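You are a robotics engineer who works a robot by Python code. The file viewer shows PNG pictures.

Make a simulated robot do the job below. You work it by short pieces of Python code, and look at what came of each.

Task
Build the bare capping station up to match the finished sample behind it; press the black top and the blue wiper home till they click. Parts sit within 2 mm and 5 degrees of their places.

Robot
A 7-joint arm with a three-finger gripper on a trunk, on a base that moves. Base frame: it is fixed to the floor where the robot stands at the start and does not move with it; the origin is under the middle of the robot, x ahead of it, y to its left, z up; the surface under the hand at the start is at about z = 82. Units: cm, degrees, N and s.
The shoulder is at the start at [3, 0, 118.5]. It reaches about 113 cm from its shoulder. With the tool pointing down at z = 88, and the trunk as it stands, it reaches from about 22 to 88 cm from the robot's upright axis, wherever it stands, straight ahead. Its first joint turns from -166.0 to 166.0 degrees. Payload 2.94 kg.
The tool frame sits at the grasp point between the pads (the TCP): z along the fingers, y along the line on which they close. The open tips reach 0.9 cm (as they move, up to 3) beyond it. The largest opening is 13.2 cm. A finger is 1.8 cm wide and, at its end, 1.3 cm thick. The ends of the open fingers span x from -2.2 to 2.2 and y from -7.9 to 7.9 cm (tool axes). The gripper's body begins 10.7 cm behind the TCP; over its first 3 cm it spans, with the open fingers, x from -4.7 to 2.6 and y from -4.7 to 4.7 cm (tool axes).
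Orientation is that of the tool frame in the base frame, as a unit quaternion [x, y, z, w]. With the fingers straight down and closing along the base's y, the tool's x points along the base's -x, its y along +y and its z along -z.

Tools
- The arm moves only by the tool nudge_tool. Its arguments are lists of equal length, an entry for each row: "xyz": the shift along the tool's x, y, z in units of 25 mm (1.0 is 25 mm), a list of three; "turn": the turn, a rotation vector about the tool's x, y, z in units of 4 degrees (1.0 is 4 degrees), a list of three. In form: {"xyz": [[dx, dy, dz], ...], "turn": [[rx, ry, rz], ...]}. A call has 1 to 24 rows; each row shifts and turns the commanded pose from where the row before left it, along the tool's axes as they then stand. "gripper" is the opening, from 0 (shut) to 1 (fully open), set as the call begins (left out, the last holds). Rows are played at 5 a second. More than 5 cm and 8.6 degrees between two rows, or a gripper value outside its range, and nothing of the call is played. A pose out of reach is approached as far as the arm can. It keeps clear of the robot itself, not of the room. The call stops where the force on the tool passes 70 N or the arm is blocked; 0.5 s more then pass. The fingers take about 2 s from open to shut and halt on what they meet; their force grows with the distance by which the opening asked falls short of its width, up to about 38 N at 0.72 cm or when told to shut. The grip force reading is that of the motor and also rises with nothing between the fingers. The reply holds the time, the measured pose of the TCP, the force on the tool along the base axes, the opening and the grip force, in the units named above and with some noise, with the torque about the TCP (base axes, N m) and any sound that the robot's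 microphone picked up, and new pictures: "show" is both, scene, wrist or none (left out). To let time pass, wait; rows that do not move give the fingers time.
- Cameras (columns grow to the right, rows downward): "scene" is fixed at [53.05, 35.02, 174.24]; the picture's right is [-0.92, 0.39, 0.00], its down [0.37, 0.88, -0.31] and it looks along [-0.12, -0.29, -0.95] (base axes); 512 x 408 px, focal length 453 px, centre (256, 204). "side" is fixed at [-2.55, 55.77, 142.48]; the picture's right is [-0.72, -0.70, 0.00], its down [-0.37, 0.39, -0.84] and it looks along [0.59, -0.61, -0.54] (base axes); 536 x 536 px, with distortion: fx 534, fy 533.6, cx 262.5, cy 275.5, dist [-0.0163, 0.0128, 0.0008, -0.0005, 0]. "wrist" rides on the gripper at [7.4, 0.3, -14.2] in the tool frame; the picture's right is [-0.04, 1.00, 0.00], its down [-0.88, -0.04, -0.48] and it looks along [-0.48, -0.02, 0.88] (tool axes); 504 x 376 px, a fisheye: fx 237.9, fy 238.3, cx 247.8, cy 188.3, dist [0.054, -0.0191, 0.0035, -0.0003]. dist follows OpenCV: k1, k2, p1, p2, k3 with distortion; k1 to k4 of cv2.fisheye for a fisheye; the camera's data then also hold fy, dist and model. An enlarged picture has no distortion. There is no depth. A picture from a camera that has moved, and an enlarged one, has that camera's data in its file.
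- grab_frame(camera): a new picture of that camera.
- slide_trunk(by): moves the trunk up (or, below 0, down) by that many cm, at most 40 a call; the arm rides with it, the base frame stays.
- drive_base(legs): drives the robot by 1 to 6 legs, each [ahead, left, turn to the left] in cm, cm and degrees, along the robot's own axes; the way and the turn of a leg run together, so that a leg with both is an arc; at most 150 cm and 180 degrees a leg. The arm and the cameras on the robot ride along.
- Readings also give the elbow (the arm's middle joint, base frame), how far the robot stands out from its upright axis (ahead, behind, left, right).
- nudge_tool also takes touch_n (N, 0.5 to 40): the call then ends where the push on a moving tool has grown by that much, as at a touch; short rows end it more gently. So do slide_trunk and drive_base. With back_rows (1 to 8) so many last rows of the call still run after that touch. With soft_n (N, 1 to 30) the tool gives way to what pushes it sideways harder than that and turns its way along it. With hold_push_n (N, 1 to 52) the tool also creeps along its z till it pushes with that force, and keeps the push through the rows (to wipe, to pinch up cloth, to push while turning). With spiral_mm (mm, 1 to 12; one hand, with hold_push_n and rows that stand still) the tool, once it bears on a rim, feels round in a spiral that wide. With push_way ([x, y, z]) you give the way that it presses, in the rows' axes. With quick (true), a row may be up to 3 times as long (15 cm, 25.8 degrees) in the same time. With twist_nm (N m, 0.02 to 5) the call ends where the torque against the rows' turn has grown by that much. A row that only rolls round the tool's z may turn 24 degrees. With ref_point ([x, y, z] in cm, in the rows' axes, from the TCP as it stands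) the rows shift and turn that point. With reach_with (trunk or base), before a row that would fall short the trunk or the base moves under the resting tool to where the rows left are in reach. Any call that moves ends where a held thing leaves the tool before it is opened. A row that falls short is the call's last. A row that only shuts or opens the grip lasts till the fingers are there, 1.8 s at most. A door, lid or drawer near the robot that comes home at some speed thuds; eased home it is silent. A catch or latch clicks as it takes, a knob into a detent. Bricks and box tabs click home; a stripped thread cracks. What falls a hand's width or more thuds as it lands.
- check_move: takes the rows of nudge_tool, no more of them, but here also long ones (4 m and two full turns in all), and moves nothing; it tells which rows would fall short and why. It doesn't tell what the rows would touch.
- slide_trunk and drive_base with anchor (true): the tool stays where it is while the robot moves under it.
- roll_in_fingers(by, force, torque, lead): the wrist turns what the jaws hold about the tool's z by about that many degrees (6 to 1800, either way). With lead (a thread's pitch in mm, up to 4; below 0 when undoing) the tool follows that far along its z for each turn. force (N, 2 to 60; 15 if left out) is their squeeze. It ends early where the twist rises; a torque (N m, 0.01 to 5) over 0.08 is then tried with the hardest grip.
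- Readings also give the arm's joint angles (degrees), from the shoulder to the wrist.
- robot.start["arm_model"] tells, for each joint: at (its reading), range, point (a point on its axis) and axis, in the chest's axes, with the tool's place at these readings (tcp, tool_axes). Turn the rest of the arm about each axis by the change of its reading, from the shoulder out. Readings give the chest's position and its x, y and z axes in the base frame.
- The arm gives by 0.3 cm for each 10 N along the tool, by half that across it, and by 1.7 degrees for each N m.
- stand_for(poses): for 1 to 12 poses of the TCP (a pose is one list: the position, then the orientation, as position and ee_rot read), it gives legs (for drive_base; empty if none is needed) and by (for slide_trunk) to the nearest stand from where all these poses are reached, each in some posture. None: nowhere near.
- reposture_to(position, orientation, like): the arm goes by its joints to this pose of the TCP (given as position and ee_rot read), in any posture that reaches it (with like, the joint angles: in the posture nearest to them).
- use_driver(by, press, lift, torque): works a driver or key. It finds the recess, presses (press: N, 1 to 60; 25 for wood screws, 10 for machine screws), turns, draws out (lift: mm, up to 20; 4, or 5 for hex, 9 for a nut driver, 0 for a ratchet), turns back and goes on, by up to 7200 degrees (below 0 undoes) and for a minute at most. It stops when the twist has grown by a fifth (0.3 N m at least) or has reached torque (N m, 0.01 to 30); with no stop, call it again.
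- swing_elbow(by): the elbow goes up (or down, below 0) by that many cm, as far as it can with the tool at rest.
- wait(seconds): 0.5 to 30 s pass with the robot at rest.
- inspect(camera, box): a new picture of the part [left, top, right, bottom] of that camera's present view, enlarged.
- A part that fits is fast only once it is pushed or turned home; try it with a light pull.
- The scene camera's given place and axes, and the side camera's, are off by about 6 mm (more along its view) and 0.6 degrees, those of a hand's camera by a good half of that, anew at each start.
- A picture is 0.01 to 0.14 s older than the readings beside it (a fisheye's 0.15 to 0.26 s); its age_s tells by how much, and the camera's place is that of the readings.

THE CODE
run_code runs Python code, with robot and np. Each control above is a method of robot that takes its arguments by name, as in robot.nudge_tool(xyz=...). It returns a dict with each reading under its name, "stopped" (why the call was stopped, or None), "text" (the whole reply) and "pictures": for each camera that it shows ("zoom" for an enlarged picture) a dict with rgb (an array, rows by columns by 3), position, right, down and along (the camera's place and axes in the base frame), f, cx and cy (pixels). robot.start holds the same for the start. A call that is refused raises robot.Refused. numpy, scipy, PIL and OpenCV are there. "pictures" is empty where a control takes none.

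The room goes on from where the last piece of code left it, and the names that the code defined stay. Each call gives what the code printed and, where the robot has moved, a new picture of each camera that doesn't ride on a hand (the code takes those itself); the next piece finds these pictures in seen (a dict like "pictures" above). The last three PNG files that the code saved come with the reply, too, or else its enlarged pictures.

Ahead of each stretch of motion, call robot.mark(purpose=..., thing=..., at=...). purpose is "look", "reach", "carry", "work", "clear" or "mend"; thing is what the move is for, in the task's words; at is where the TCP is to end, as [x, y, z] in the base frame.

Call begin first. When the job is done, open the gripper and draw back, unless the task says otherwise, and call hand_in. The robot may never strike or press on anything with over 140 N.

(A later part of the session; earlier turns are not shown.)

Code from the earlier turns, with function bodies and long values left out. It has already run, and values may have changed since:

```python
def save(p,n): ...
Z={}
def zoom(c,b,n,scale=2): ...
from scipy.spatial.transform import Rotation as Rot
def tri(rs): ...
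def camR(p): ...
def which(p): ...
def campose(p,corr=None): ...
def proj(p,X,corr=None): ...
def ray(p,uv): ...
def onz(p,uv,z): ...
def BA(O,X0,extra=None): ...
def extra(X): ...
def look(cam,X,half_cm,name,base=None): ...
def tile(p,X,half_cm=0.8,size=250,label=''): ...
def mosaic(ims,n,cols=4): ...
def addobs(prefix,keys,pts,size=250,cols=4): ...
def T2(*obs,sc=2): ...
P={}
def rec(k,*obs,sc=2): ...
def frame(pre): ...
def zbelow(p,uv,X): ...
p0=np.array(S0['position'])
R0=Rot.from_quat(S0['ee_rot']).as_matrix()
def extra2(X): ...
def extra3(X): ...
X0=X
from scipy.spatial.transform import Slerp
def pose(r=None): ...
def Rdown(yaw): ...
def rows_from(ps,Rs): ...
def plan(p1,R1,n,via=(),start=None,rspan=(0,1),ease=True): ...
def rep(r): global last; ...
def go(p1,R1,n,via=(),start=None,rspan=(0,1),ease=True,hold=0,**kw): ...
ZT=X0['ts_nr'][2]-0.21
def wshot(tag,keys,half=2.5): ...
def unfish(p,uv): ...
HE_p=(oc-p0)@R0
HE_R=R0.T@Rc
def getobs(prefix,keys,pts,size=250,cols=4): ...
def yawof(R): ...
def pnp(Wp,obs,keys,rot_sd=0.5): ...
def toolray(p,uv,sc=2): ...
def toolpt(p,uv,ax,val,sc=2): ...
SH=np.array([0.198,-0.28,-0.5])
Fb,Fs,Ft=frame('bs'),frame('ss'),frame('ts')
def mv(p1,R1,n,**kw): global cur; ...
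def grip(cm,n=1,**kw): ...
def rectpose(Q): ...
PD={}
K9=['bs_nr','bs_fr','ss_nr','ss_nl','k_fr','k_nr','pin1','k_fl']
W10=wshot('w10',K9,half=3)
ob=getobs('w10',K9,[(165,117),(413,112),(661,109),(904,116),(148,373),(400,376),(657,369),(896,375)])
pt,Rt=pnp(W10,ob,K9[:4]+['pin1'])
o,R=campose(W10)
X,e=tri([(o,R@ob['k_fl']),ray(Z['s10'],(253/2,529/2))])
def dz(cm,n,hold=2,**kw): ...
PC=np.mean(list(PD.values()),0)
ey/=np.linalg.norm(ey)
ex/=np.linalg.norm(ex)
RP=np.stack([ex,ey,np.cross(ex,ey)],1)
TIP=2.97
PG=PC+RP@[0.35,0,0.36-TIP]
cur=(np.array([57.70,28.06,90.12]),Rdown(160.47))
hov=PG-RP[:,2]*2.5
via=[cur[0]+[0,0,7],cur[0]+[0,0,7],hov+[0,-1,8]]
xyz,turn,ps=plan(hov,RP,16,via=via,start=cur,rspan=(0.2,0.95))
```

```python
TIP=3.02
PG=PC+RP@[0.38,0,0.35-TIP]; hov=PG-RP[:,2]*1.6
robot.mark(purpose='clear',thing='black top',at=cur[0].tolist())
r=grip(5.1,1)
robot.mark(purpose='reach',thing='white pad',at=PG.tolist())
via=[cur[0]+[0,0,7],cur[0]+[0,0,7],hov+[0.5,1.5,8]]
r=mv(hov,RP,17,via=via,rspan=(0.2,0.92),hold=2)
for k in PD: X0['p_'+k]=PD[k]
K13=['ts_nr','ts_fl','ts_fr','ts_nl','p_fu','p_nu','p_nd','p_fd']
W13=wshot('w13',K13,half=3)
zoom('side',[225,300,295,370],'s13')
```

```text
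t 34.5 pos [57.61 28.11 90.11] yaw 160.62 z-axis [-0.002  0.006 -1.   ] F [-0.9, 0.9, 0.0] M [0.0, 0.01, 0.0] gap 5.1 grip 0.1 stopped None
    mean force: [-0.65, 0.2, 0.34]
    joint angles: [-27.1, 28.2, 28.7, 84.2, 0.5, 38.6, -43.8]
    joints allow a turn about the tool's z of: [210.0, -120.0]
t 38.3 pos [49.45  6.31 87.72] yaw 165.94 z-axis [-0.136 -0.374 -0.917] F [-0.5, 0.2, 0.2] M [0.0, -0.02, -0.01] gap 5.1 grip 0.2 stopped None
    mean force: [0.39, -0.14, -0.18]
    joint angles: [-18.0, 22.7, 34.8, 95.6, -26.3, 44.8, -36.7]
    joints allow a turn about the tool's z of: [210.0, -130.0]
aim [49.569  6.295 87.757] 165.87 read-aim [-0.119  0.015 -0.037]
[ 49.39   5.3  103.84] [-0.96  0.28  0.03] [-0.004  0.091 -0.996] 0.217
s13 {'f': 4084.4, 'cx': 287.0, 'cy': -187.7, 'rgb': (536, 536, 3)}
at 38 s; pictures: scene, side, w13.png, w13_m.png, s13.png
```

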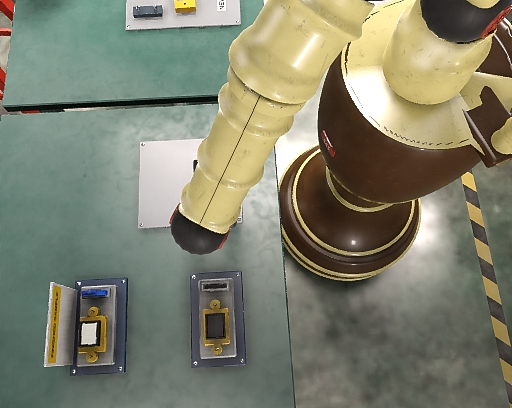

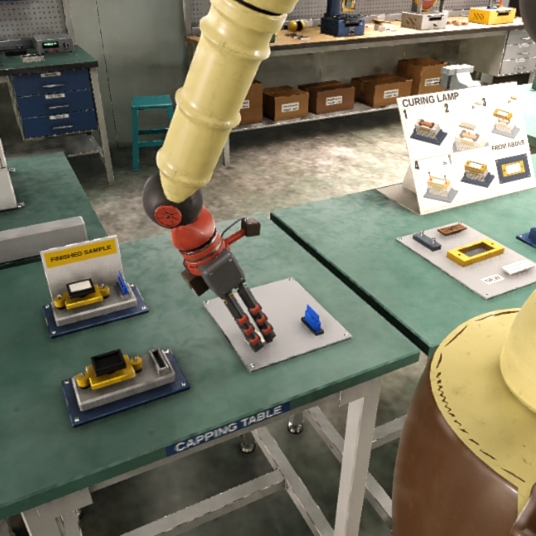

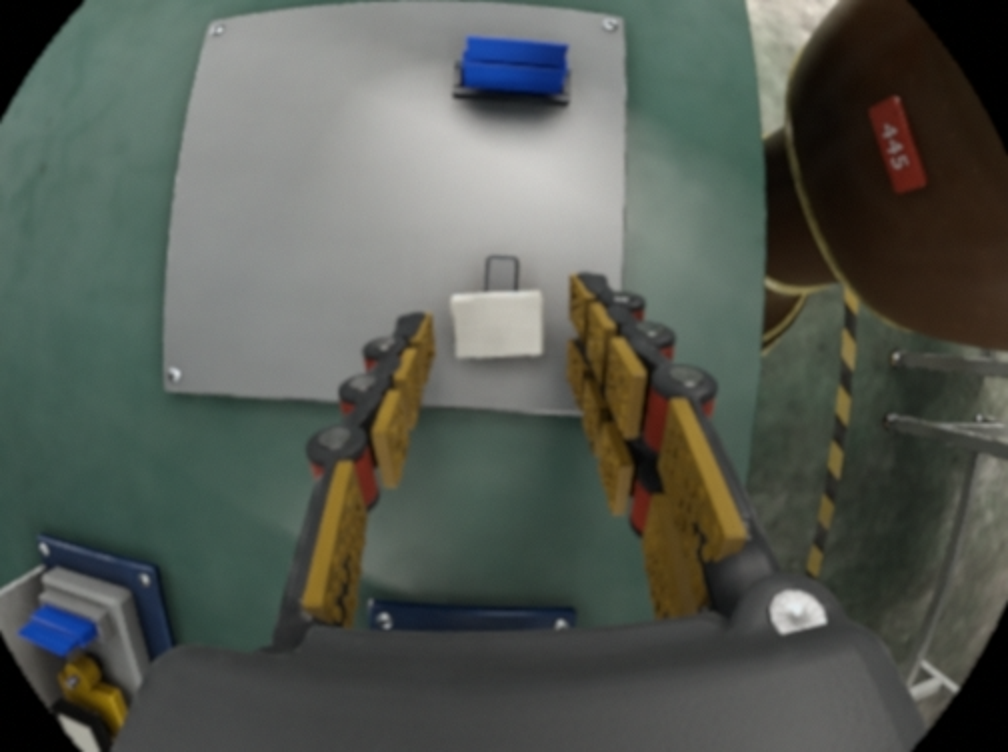

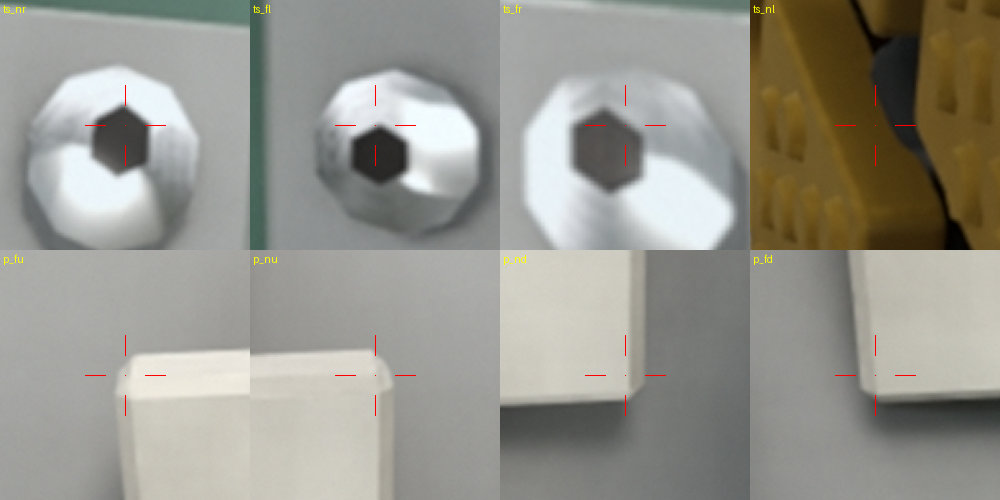

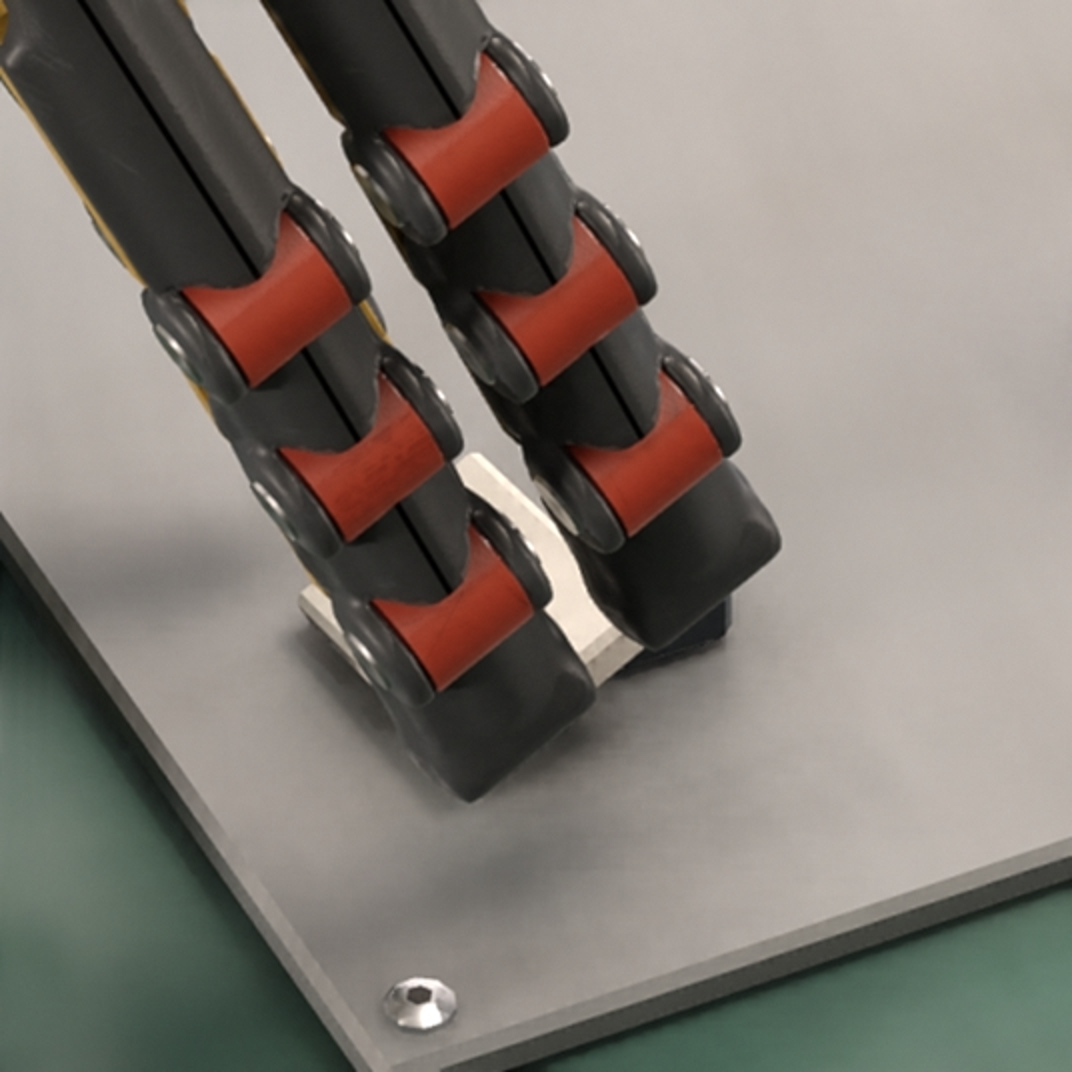

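```python
ob=getobs('w13',K13,[(121,139),(380,155),(607,151),None,(132,399),(378,394),(629,387),(874,391)])
pt,Rt=pnp(W13,ob,K13[:3],rot_sd=0.1)
o,R=campose(W13)
PD2={}
for k,uv in [('fu',(376,297)),('nu',(648,553)),('nd',(361,794)),('fd',(95,527))]:
    PD2[k],e=tri([(o,R@ob['p_'+k]),ray(Z['s_pad3'],np.array(uv)/2)]); print(k,PD2[k],PD2[k]-PD[k],np.round(e,3),(PD2[k]-pt)@Rt)
zoom('scene',[200,309,233,343],'c13'); zoom('side',[84,338,132,386],'s13k')
```

```text
pnp cost 1.17 corr [-0.214 -0.273  0.13  -0.067  0.004  0.084] sd [0.043 0.038 0.025 0.082 0.078 0.057]
true tcp [49.429  6.284 87.707] 165.95 [-0.138 -0.374 -0.917]
pict tcp [49.298  6.576 87.865] 166.03 [-0.138 -0.376 -0.917]
read tcp [49.45  6.31 87.72] 165.94 [-0.136 -0.374 -0.917]
fu [50.493  3.51  84.178] [-0.029  0.052  0.067] [0.008 0.008] [ 0.867 -1.869  4.127]
nu [47.116  4.345 84.311] [-0.007  0.018  0.026] [0.006 0.006] [0.864 1.612 4.16 ]
nd [47.623  6.542 83.269] [-0.009 -0.008  0.015] [0.025 0.025] [-1.619  1.605  4.223]
fd [51.029  5.703 83.143] [ 0.016 -0.008  0.006] [0.013 0.013] [-1.616 -1.905  4.182]
c13 {'f': 5430.7, 'cx': 730.0, 'cy': -1260.0, 'rgb': (408, 512, 3)}
s13k {'f': 5946.7, 'cx': 1990.2, 'cy': -697.1, 'rgb': (536, 536, 3)}
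at 38 s; pictures: c13.png, s13k.png
```

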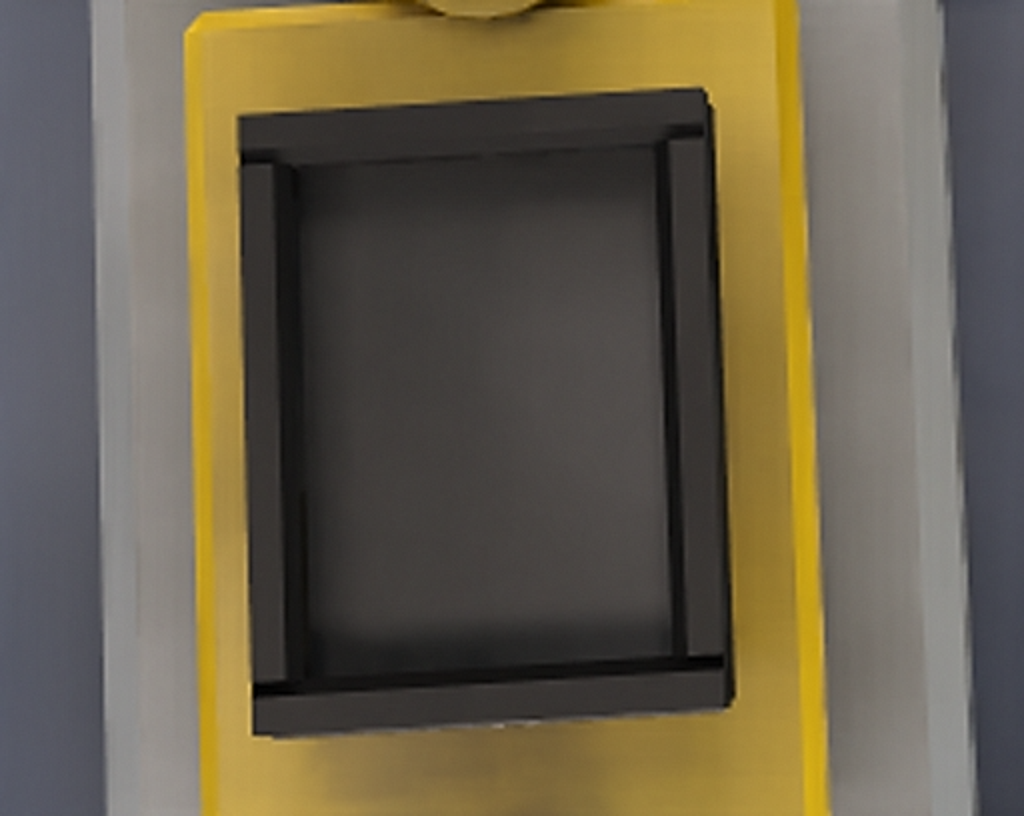

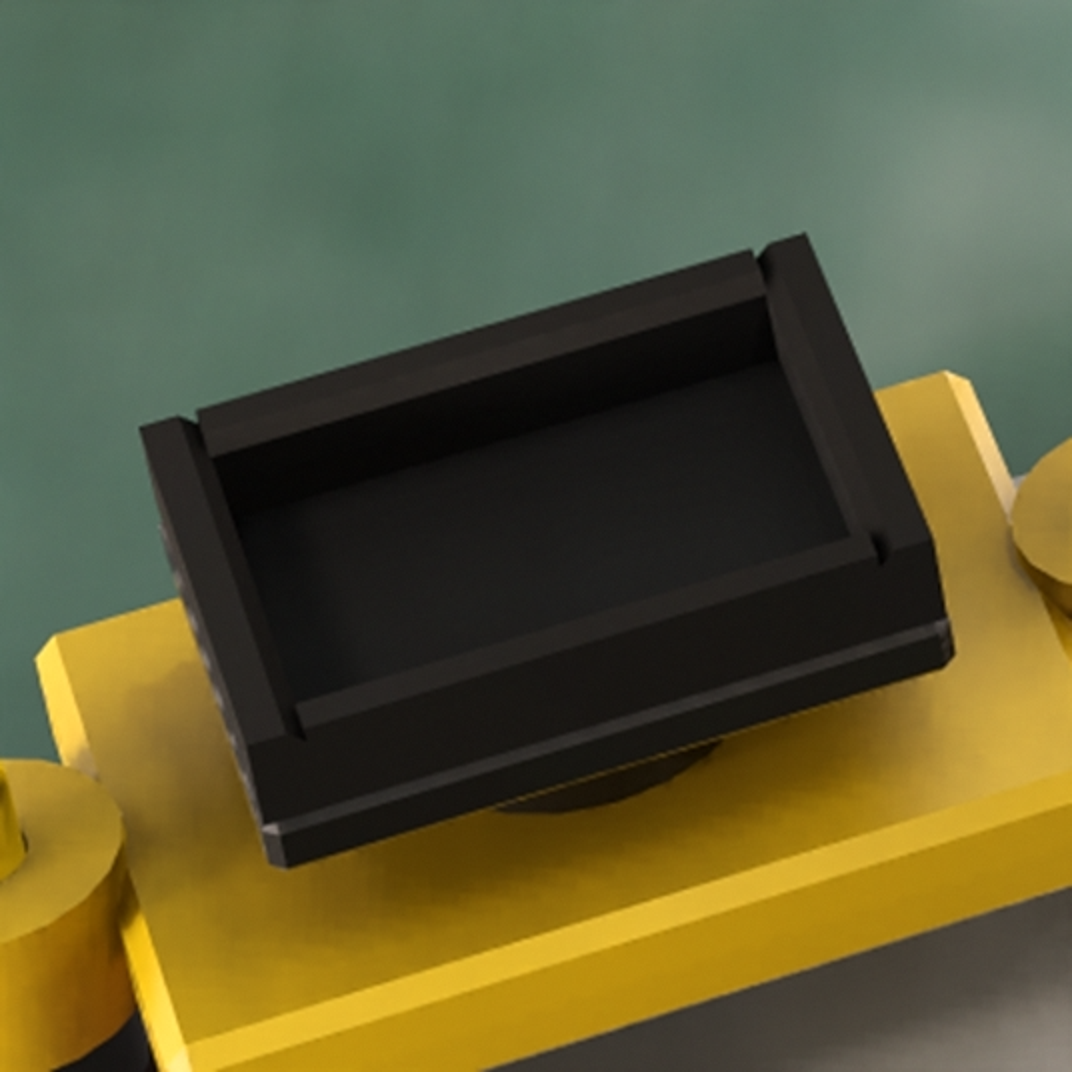

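```python
KT=[]
for a,b in [((238,116),(806,233)),((704,87),(932,538)),((726,707),(248,745)),((253,735),(139,428))]:
    X,e=T2(('c13',)+a,('s13k',)+b); KT.append(X); print(X,e,(X-Fb[0])@Fb[1])
print(rectpose(KT))
PD={k:0.25*PD[k]+0.75*PD2[k] for k in PD}
def padframe(PD):
    PC=np.mean(list(PD.values()),0)
    ey=PD['nu']+PD['nd']-PD['fu']-PD['fd']; ex=PD['nu']+PD['fu']-PD['nd']-PD['fd']
    ey/=np.linalg.norm(ey); ex-=ey*(ex@ey); ex/=np.linalg.norm(ex); return PC,np.stack([ex,ey,np.cross(ex,ey)],1)
PC,RP=padframe(PD); print(PC,RP,np.degrees(Rot.from_matrix(Rt.T@RP).as_rotvec()))
RG=Slerp([0,1],Rot.from_matrix([Rt,RP]))(0.5).as_matrix()
PG=PC+RG@[0.40,0.01,0.35-TIP]
for x,y in[(-2.2,1.85),(-2.2,3.0)]: print('tip clear',(PG+RG@[x,y,TIP])[2]-ZT)
cur=(pt.copy(),Rt.copy())
r=mv(PG,RG,5,hold=2,touch_n=5)
for k in PD: X0['p_'+k]=PD[k]
K13=['ts_nr','ts_fl','ts_fr','ss_nr','p_fu','p_nu','p_nd','p_fd']
W14=wshot('w14',K13,half=3)
zoom('side',[230,310,290,370],'s14')
```

```text
[58.634 25.164 88.259] [0. 0.] [ 1.823 -0.473 88.259]
[55.266 26.364 88.278] [0. 0.] [-1.752 -0.47  88.278]
[56.797 30.655 88.269] [0.01 0.01] [-1.745  4.086 88.269]
[60.161 29.463 88.253] [0. 0.] [ 1.823  4.088 88.253]
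(array([57.715, 27.911, 88.265]), np.float64(160.40922472476564), np.float64(160.44258375994832), np.float64(4.558828557666324), np.float64(3.5716025723031106))
[49.067  5.022 83.718] [[-0.204 -0.97  -0.133]
 [-0.887  0.24  -0.394]
 [ 0.414  0.038 -0.91 ]] [0.512 1.096 0.091]
tip clear 0.20090483340142384
tip clear 0.24978044125650456
t 39.9 pos [49.39  5.72 86.24] yaw 165.77 z-axis [-0.138 -0.387 -0.912] F [-0.4, 0.5, 0.1] M [0.01, 0.01, 0.01] gap 5.1 grip 0.0 stopped None
    mean force: [0.51, -0.09, 0.28]
    joint angles: [-17.7, 24.1, 35.6, 94.8, -28.0, 43.9, -35.1]
    joints allow a turn about the tool's z of: [210.0, -140.0]
aim [49.338  5.693 86.319] 166.01 read-aim [ 0.052  0.027 -0.079]
[ 49.49   4.72 102.31] [-0.959  0.283  0.025] [-0.003  0.078 -0.997] 0.223
s14 {'f': 4762.3, 'cx': 290.2, 'cy': -307.7, 'rgb': (536, 536, 3)}
at 40 s; pictures: scene, side, w14.png, w14_m.png, s14.png
```

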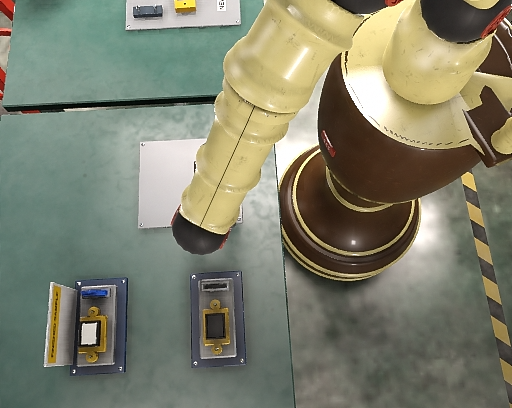

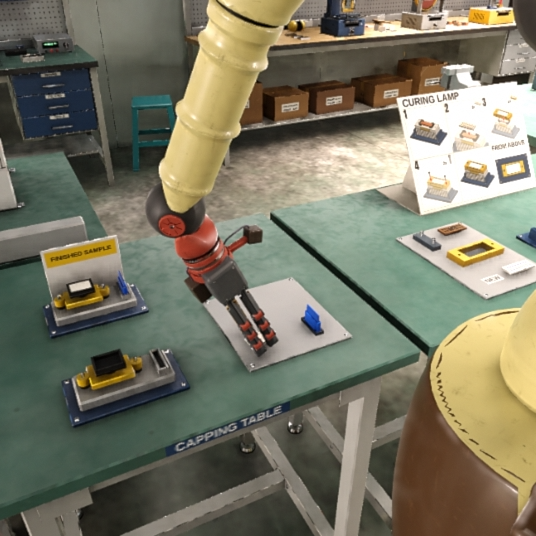

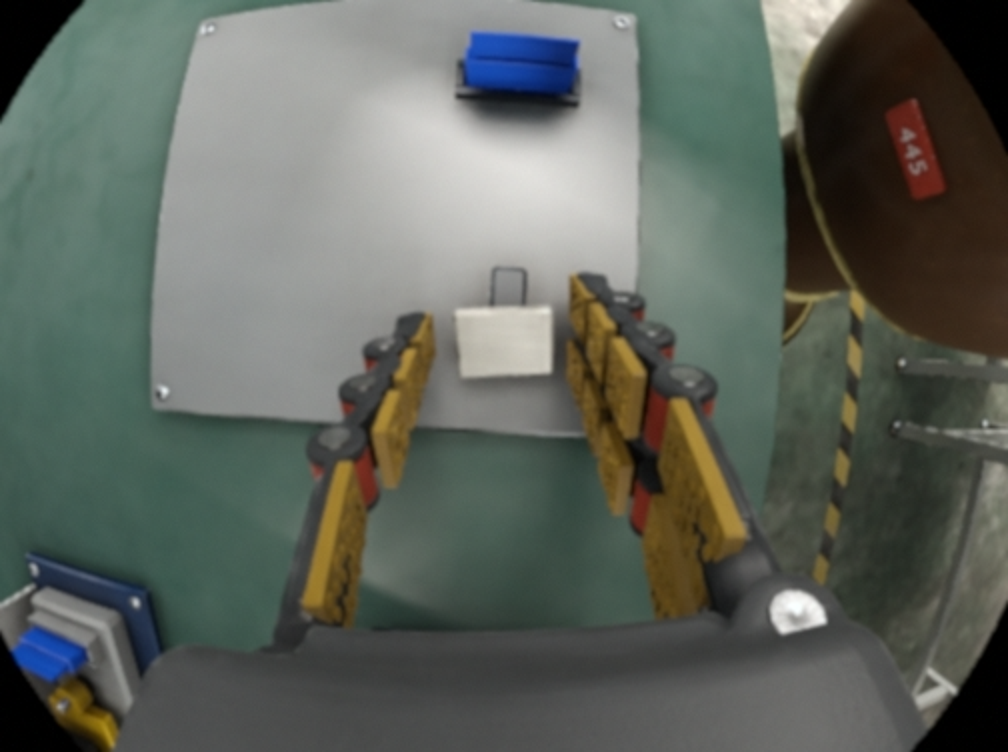

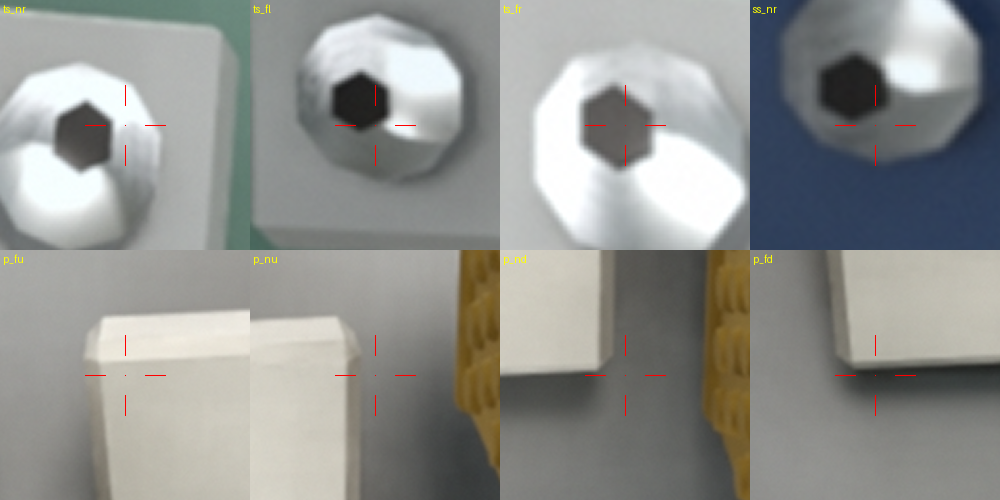

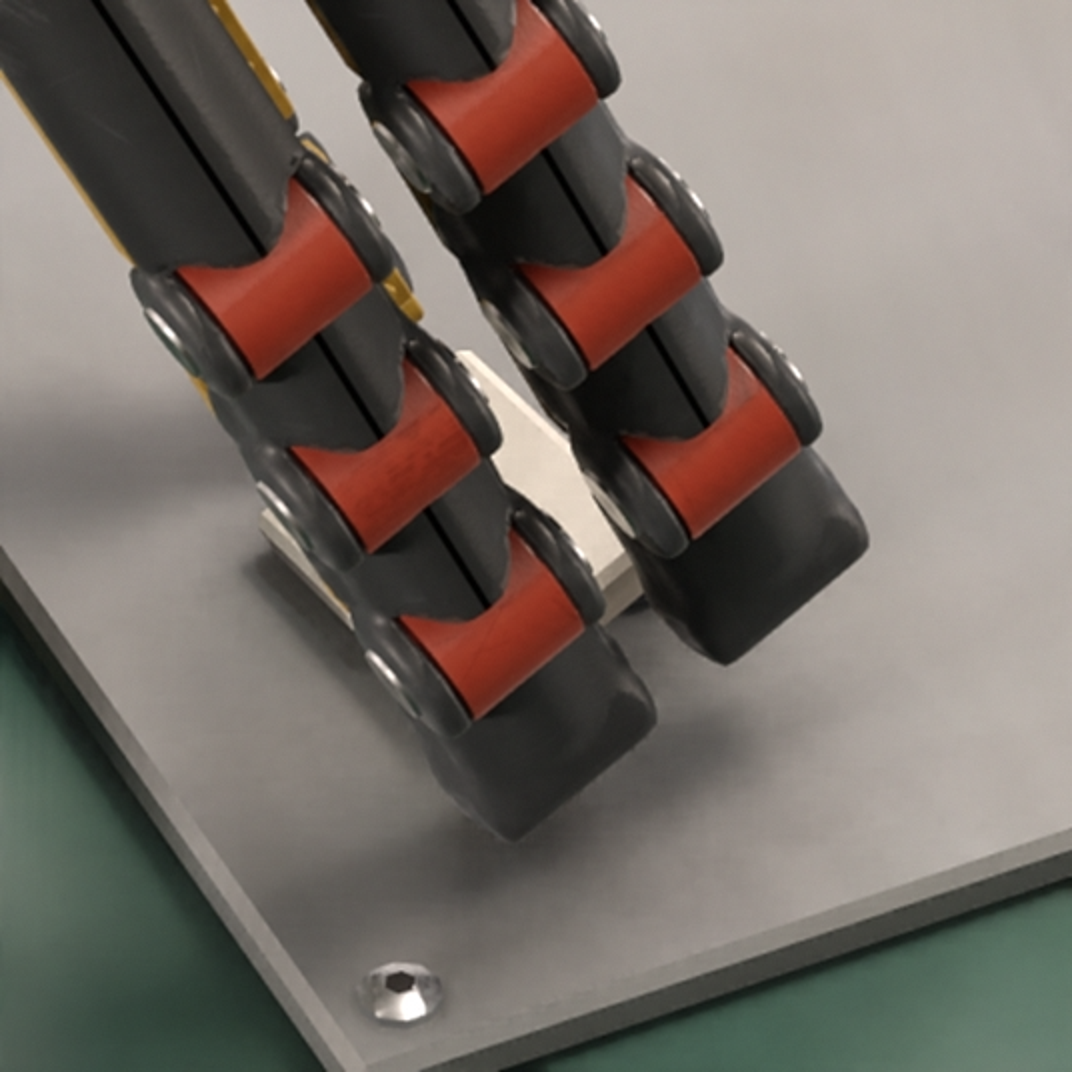

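```python
ob=getobs('w14',K13,[(84,136),(360,101),(617,127),(853,88),(101,362),(345,357),(597,360),(850,361)])
pt,Rt=pnp(W14,ob,K13)
for k in PD: print(k,(PD[k]-pt)@Rt)
for x,y in[(-2.2,1.85),(-2.2,3.0)]: print('tip clear',(pt+Rt@[x,y,TIP])[2]-ZT)
o,d=ray(Z['s14'],np.array((425,314))/2); o=(o-pt)@Rt; d=d@Rt; print(o+d*(-2.6-o[1])/d[1])
```

```text
pnp cost 3.54 corr [-0.079 -0.147  0.015  0.032  0.063  0.036] sd [0.028 0.02  0.021 0.058 0.08  0.025]
true tcp [49.44   5.629 86.292] 165.82 [-0.139 -0.387 -0.912]
pict tcp [49.424  5.794 86.32 ] 165.85 [-0.137 -0.387 -0.912]
read tcp [49.39  5.72 86.24] 165.77 [-0.138 -0.387 -0.912]
fu [ 0.806 -1.641  2.62 ]
nu [0.813 1.847 2.633]
nd [-1.675  1.85   2.658]
fd [-1.682 -1.654  2.624]
tip clear 0.17304059075681266
tip clear 0.22299303723998776
[ 0.874 -2.6    2.851]
at 40 s; pictures: none, as the robot has not moved
```

```python
r=rep(robot.nudge_tool(xyz=[[0,0.09/2.5,0.05/2.5]],turn=[[0,0,0]]))
r=grip(3.4,2)
W15=wshot('w15',K13,half=3)
zoom('side',[230,310,290,370],'s15')
```

```text
t 40.4 pos [49.22  5.75 86.2 ] yaw 165.93 z-axis [-0.138 -0.387 -0.912] F [0.2, -0.2, -1.6] M [-0.03, -0.02, 0.03] gap 5.1 grip 0.1 stopped None
    joint angles: [-17.8, 23.9, 35.8, 95.0, -28.1, 43.7, -35.0]
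    joints allow a turn about the tool's z of: [210.0, -140.0]
t 41.9 pos [49.27  5.79 86.25] yaw 165.95 z-axis [-0.137 -0.389 -0.911] F [0.4, -0.3, 1.6] M [-0.04, -0.03, -0.02] gap 3.68 grip 10.9 stopped None
    mean force: [0.0, -0.14, 0.55]
    joint angles: [-17.8, 24.0, 35.7, 94.9, -28.1, 44.0, -34.9]
    joints allow a turn about the tool's z of: [210.0, -140.0]
[ 49.3    4.73 102.3 ] [-0.959  0.282  0.023] [-0.002  0.074 -0.997] 0.231
s15 {'f': 4762.3, 'cx': 290.2, 'cy': -307.7, 'rgb': (536, 536, 3)}
at 42 s; pictures: scene, side, w15.png, w15_m.png, s15.png
```

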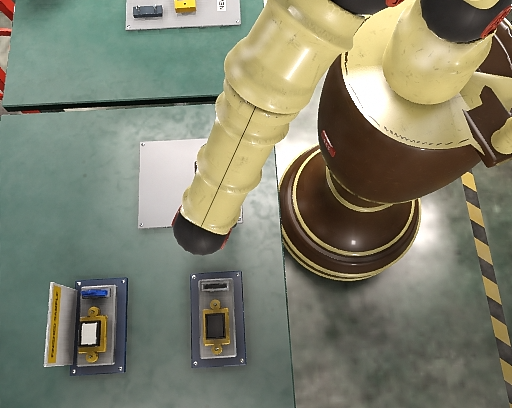

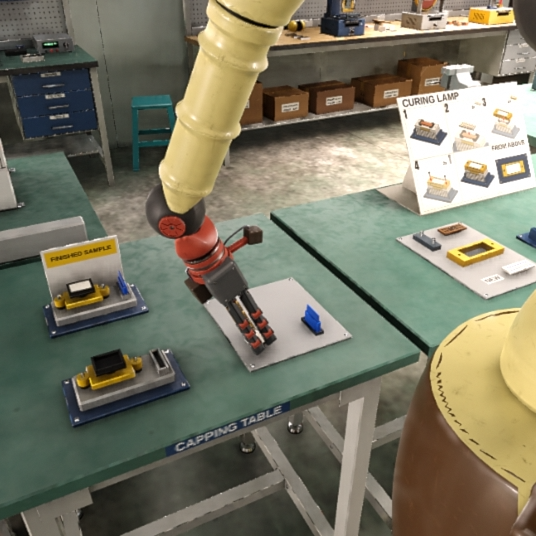

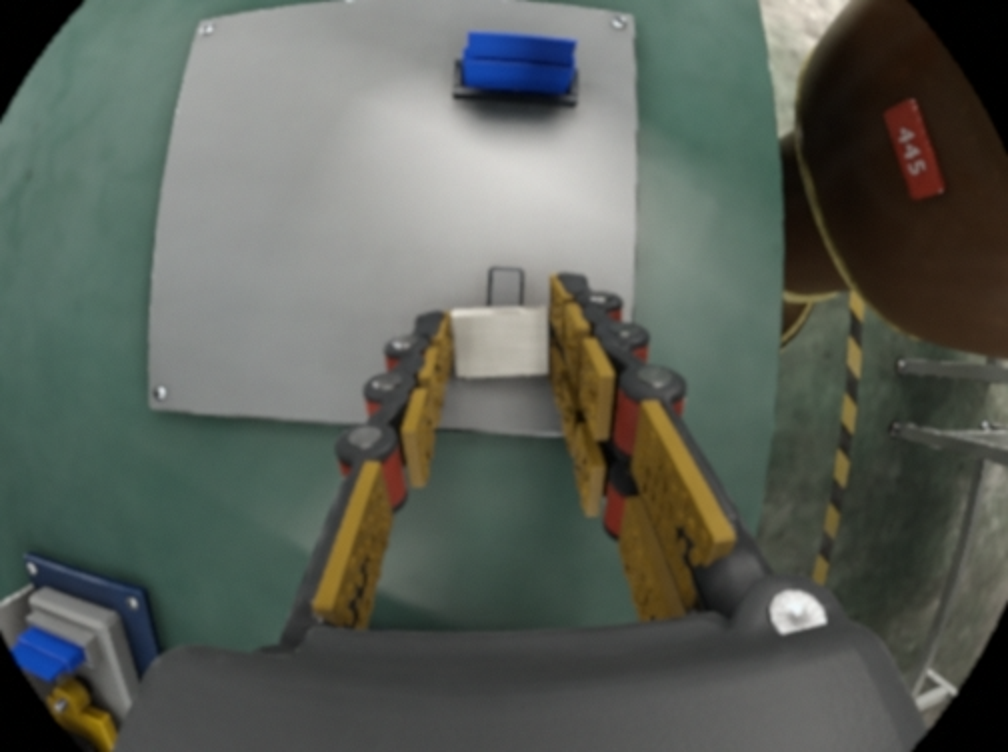

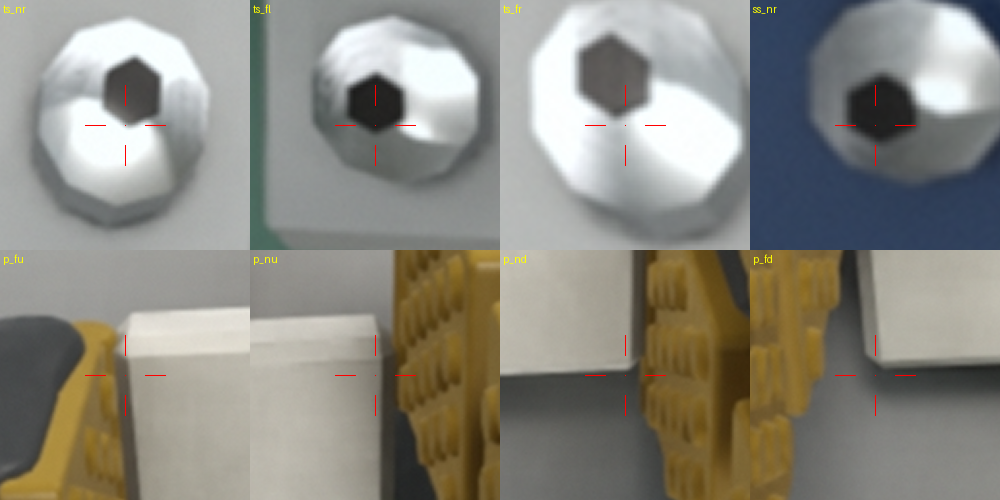

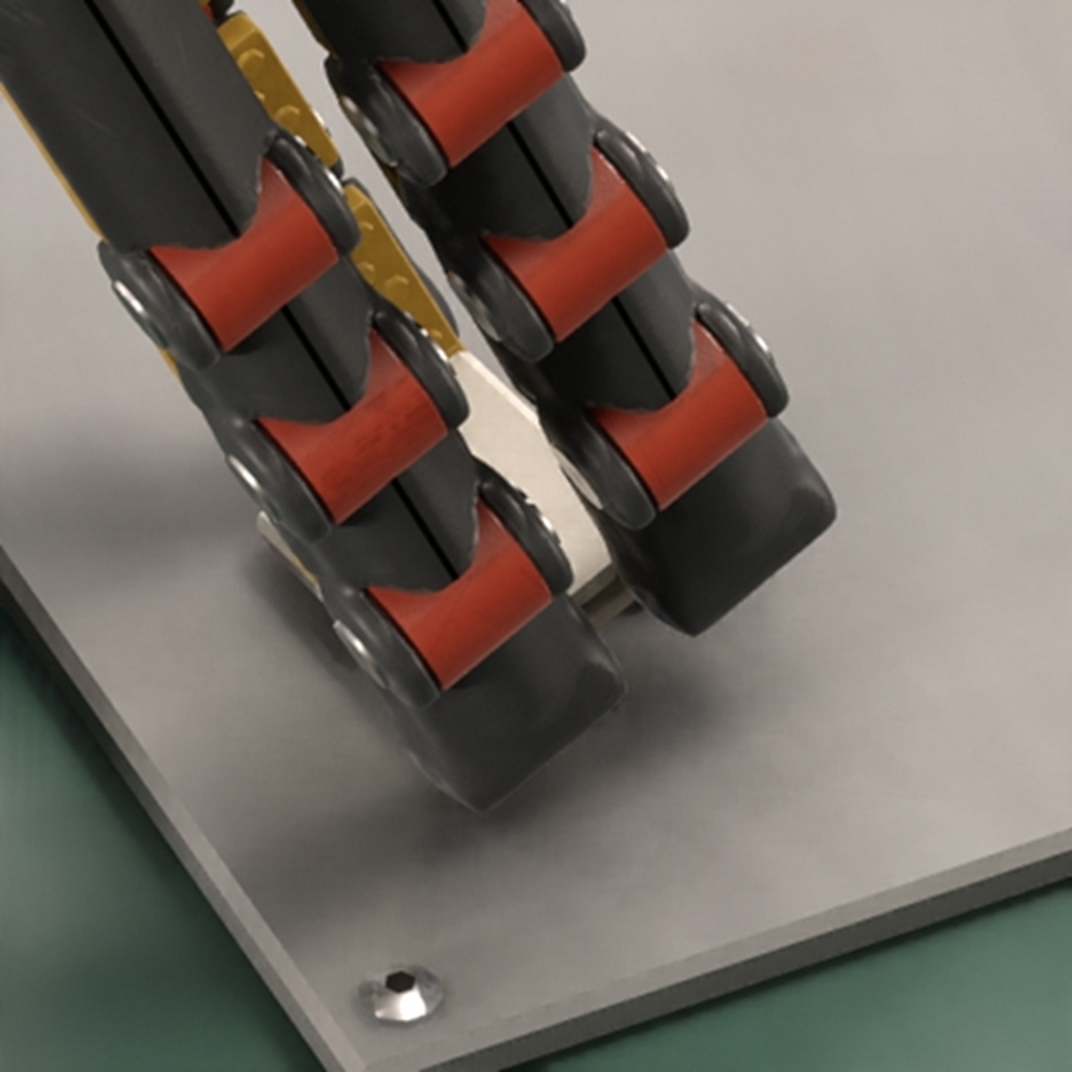

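```python
ob=getobs('w15',K13,[(132,91),(376,103),(613,75),(881,107),(130,358),(380,358),(630,358),(878,361)])
pt,Rt=pnp(W15,ob,K13[:4])
HP={}
for k in PD:
    z=((PD[k]-pt)@Rt)[2]; d=HE_R@ob['p_'+k]; HP[k]=HE_p+d*(z-HE_p[2])/d[2]; print(k,HP[k],(PD[k]-pt)@Rt)
hp,RH=padframe(HP); print(hp,np.degrees(Rot.from_matrix(RH).as_rotvec()))
KC,ky,_,_,_=rectpose(KT)
R1=Rdown(ky-90)@RH.T
tgt=KC+[0,0,1.2]-R1@hp
cur=(pt.copy(),Rt.copy())
robot.mark(purpose='carry',thing='white pad',at=(tgt-[0,0,0.8]).tolist())
via=[pt+[0,0.5,9],pt+[0,1,9],tgt+[0,0,5]]
r=mv(tgt,R1,23,via=via,rspan=(0.1,0.96),hold=1)
for k in HP: X0['p_'+k]=cur[0]+cur[1]@HP[k]
K16=['bs_nr','bs_nl','ss_nr','ss_nl','p_fu','p_nu','p_nd','p_fd']
W16=wshot('w16',K16,half=3)
zoom('side',[78,328,138,388],'s16')
```

```text
pnp cost 0.25 corr [-0.185 -0.055  0.023 -0.075  0.232  0.123] sd [0.043 0.036 0.023 0.07  0.099 0.046]
true tcp [49.346  5.669 86.278] 165.82 [-0.14  -0.388 -0.911]
pict tcp [49.239  5.734 86.306] 165.93 [-0.136 -0.391 -0.91 ]
read tcp [49.27  5.79 86.25] 165.95 [-0.137 -0.389 -0.911]
fu [ 0.799 -1.761  2.609] [ 0.823 -1.744  2.609]
nu [0.799 1.728 2.627] [0.827 1.745 2.627]
nd [-1.692  1.729  2.646] [-1.661  1.746  2.646]
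fd [-1.711 -1.79   2.607] [-1.666 -1.758  2.607]
[-0.451 -0.024  2.622] [ 0.46   0.199 -0.156]
t 46.9 pos [57.15 28.01 92.2 ] yaw 70.31 z-axis [ 0.016  0.009 -1.   ] F [0.3, -0.1, -0.2] M [0.0, -0.02, 0.01] gap 3.68 grip 11.3 stopped None
    joint angles: [-27.4, 24.2, 31.1, 84.3, 0.2, 38.9, 46.7]
    joints allow a turn about the tool's z of: [120.0, -220.0]
aim [57.282 28.069 92.086] 70.25 read-aim [-0.132 -0.059  0.114]
[ 50.07  30.71 106.45] [0.373 0.927 0.017] [ 0.457 -0.168 -0.874] 0.234
s16 {'f': 4749.2, 'cx': 1643.4, 'cy': -466.9, 'rgb': (536, 536, 3)}
at 47 s; pictures: scene, side, w16.png, w16_m.png, s16.png
```

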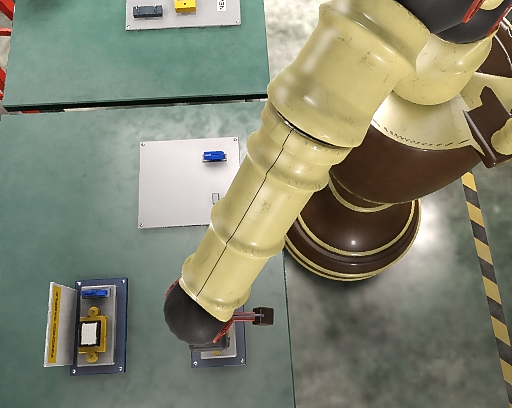

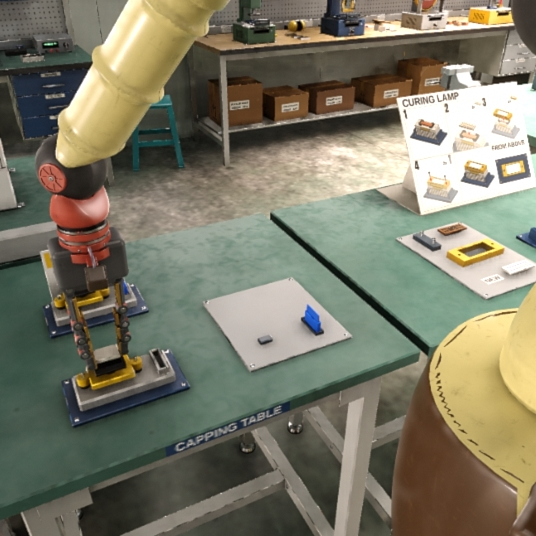

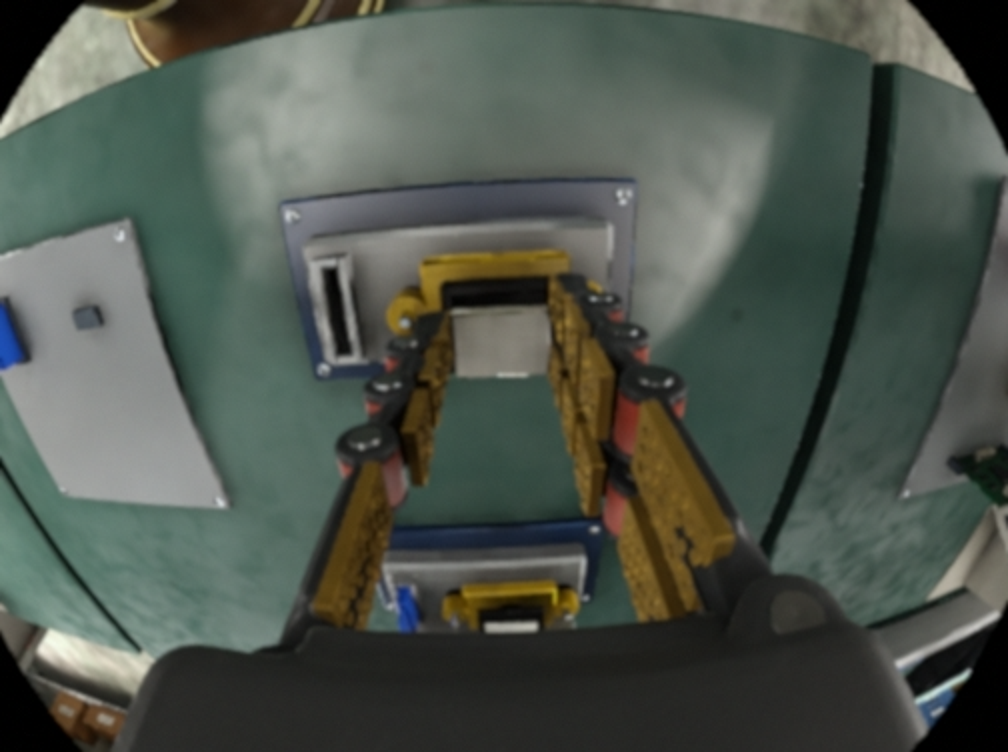

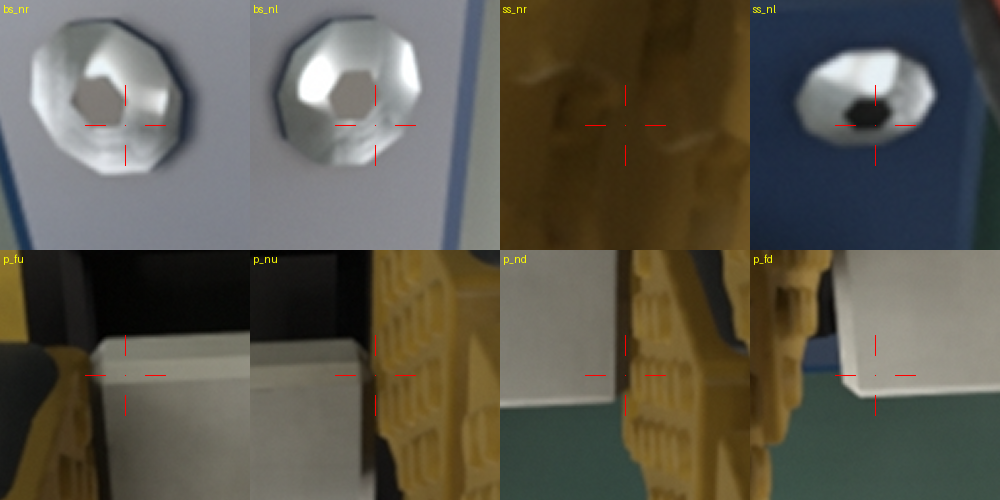

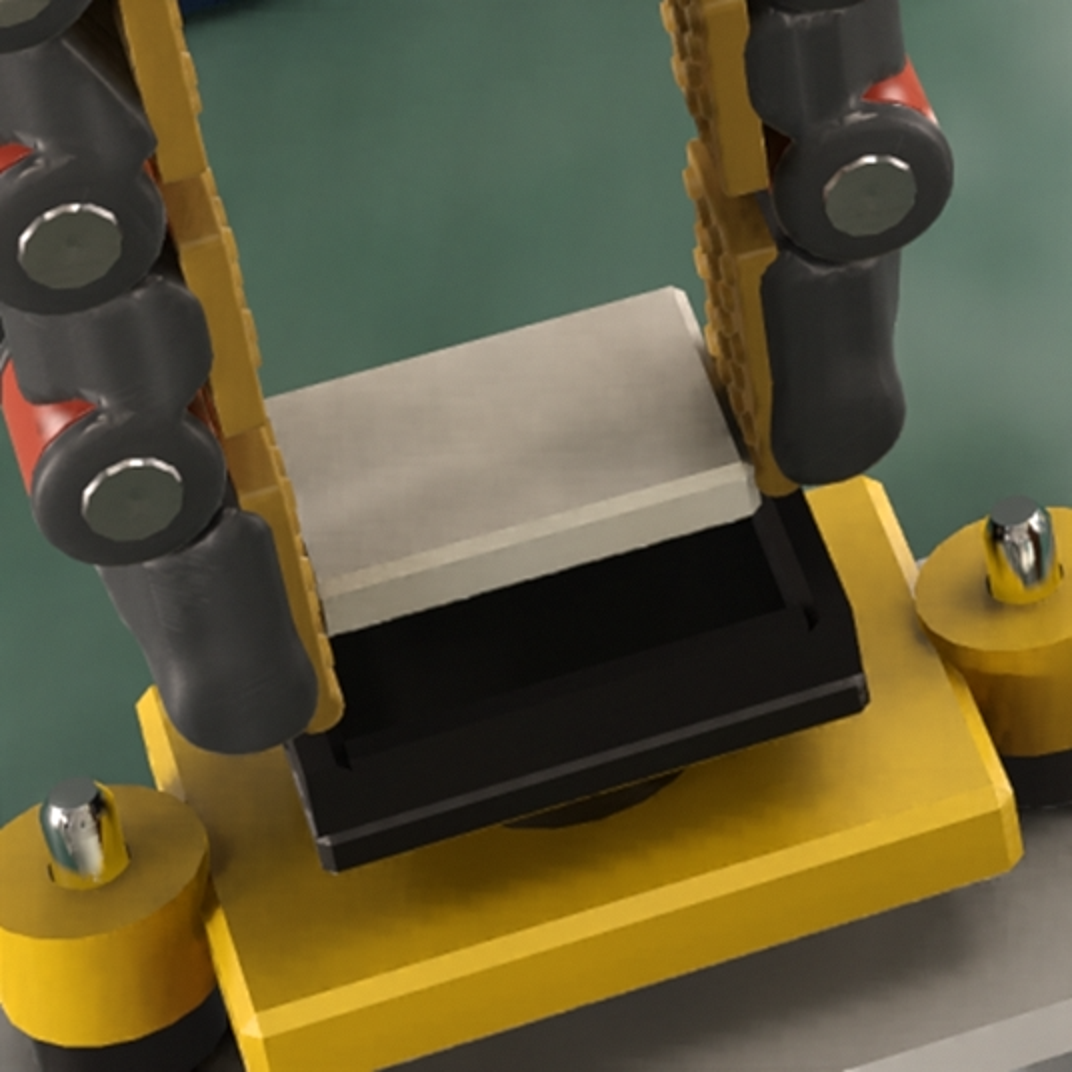

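```python
ob=getobs('w16',K16,[(98,101),(352,95),None,(868,114),(104,383),(361,387),(615,399),(856,388)])
pt,Rt=pnp(W16,ob,['bs_nr','bs_nl','ss_nl'],rot_sd=0.12)
o,R=campose(W16); Bk=Rdown(ky-90)
for k,uv in [('fu',(737,463)),('nu',(319,583)),('fd',(671,287))]:
    X,e=tri([(o,R@ob['p_'+k]),ray(Z['s16'],np.array(uv)/2)]); print(k,(X-KC)@Bk,np.round(e,3),(X-pt)@Rt,HP[k])
for k in HP:
    d=HE_R@ob['p_'+k]; q=HE_p+d*(HP[k][2]-HE_p[2])/d[2]; print(k,q-HP[k],(pt+Rt@q-KC)@Bk)
for nm,uv,x in [('a tip',(780,496),0.9),('b tip',(322,733),2.15),('a3',(870,197),1.072),('b3',(132,500),2.32)]:
    o,d=ray(Z['s16'],np.array(uv)/2); o=(o-pt)@Rt; d=d@Rt; print(nm,o+d*(x-o[0])/d[0])
```

```text
pnp cost 1.35 corr [ 0.076  0.124  0.091  0.049 -0.085  0.144] sd [0.053 0.04  0.021 0.079 0.105 0.054]
true tcp [57.387 28.056 92.338] 70.41 [ 0.016  0.012 -1.   ]
pict tcp [57.235 28.058 92.362] 70.58 [ 0.017  0.012 -1.   ]
read tcp [57.15 28.01 92.2 ] 70.31 [ 0.016  0.009 -1.   ]
fu [ 1.091 -1.68  -1.32 ] [0.018 0.018] [ 0.763 -1.751  2.717] [ 0.799 -1.761  2.609]
nu [ 1.051  1.804 -1.324] [0.012 0.012] [0.725 1.733 2.77 ] [0.799 1.728 2.627]
fd [-1.428 -1.715 -1.352] [0.014 0.014] [-1.755 -1.786  2.711] [-1.711 -1.79   2.607]
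fu [0.007 0.004 0.   ] [ 1.134 -1.688 -1.427]
nu [-0.022  0.002  0.   ] [ 1.105  1.799 -1.467]
nd [-0.061  0.01   0.   ] [-1.425  1.808 -1.476]
fd [0.013 0.001 0.   ] [-1.369 -1.72  -1.456]
a tip [ 0.9   -2.016  3.076]
b tip [2.15 2.04 3.13]
a3 [ 1.072 -3.093  0.11 ]
b3 [2.32  3.111 0.123]
at 47 s; pictures: none, as the robot has not moved
```

```python
r=rep(robot.wait(seconds=0.5))
for k in HP: X0['p_'+k]=pt+Rt@HP[k]
K16=['bs_nr','bs_nl','bs_fr','ss_nl','p_fu','p_nu','p_nd','p_fd','pin1','ts_nl','ts_fl']
W16=wshot('w16',K16,half=3)
zoom('side',[78,328,138,388],'s16')
```

```text
t 47.4 pos [57.15 28.   92.2 ] yaw 70.55 z-axis [ 0.018  0.011 -1.   ] F [-0.2, 0.0, 0.0] M [0.03, -0.04, 0.0] gap 3.68 grip 11.4 stopped None
    mean force: [-0.11, 0.11, 0.23]
    joint angles: [-27.3, 24.2, 31.1, 84.4, 0.3, 38.9, 46.7]
[ 50.07  30.7  106.45] [0.373 0.928 0.017] [ 0.457 -0.167 -0.874] 0.212
s16 {'f': 4749.2, 'cx': 1643.4, 'cy': -466.9, 'rgb': (536, 536, 3)}
at 47 s; pictures: scene, side, w16.png, w16_m.png, s16.png
```

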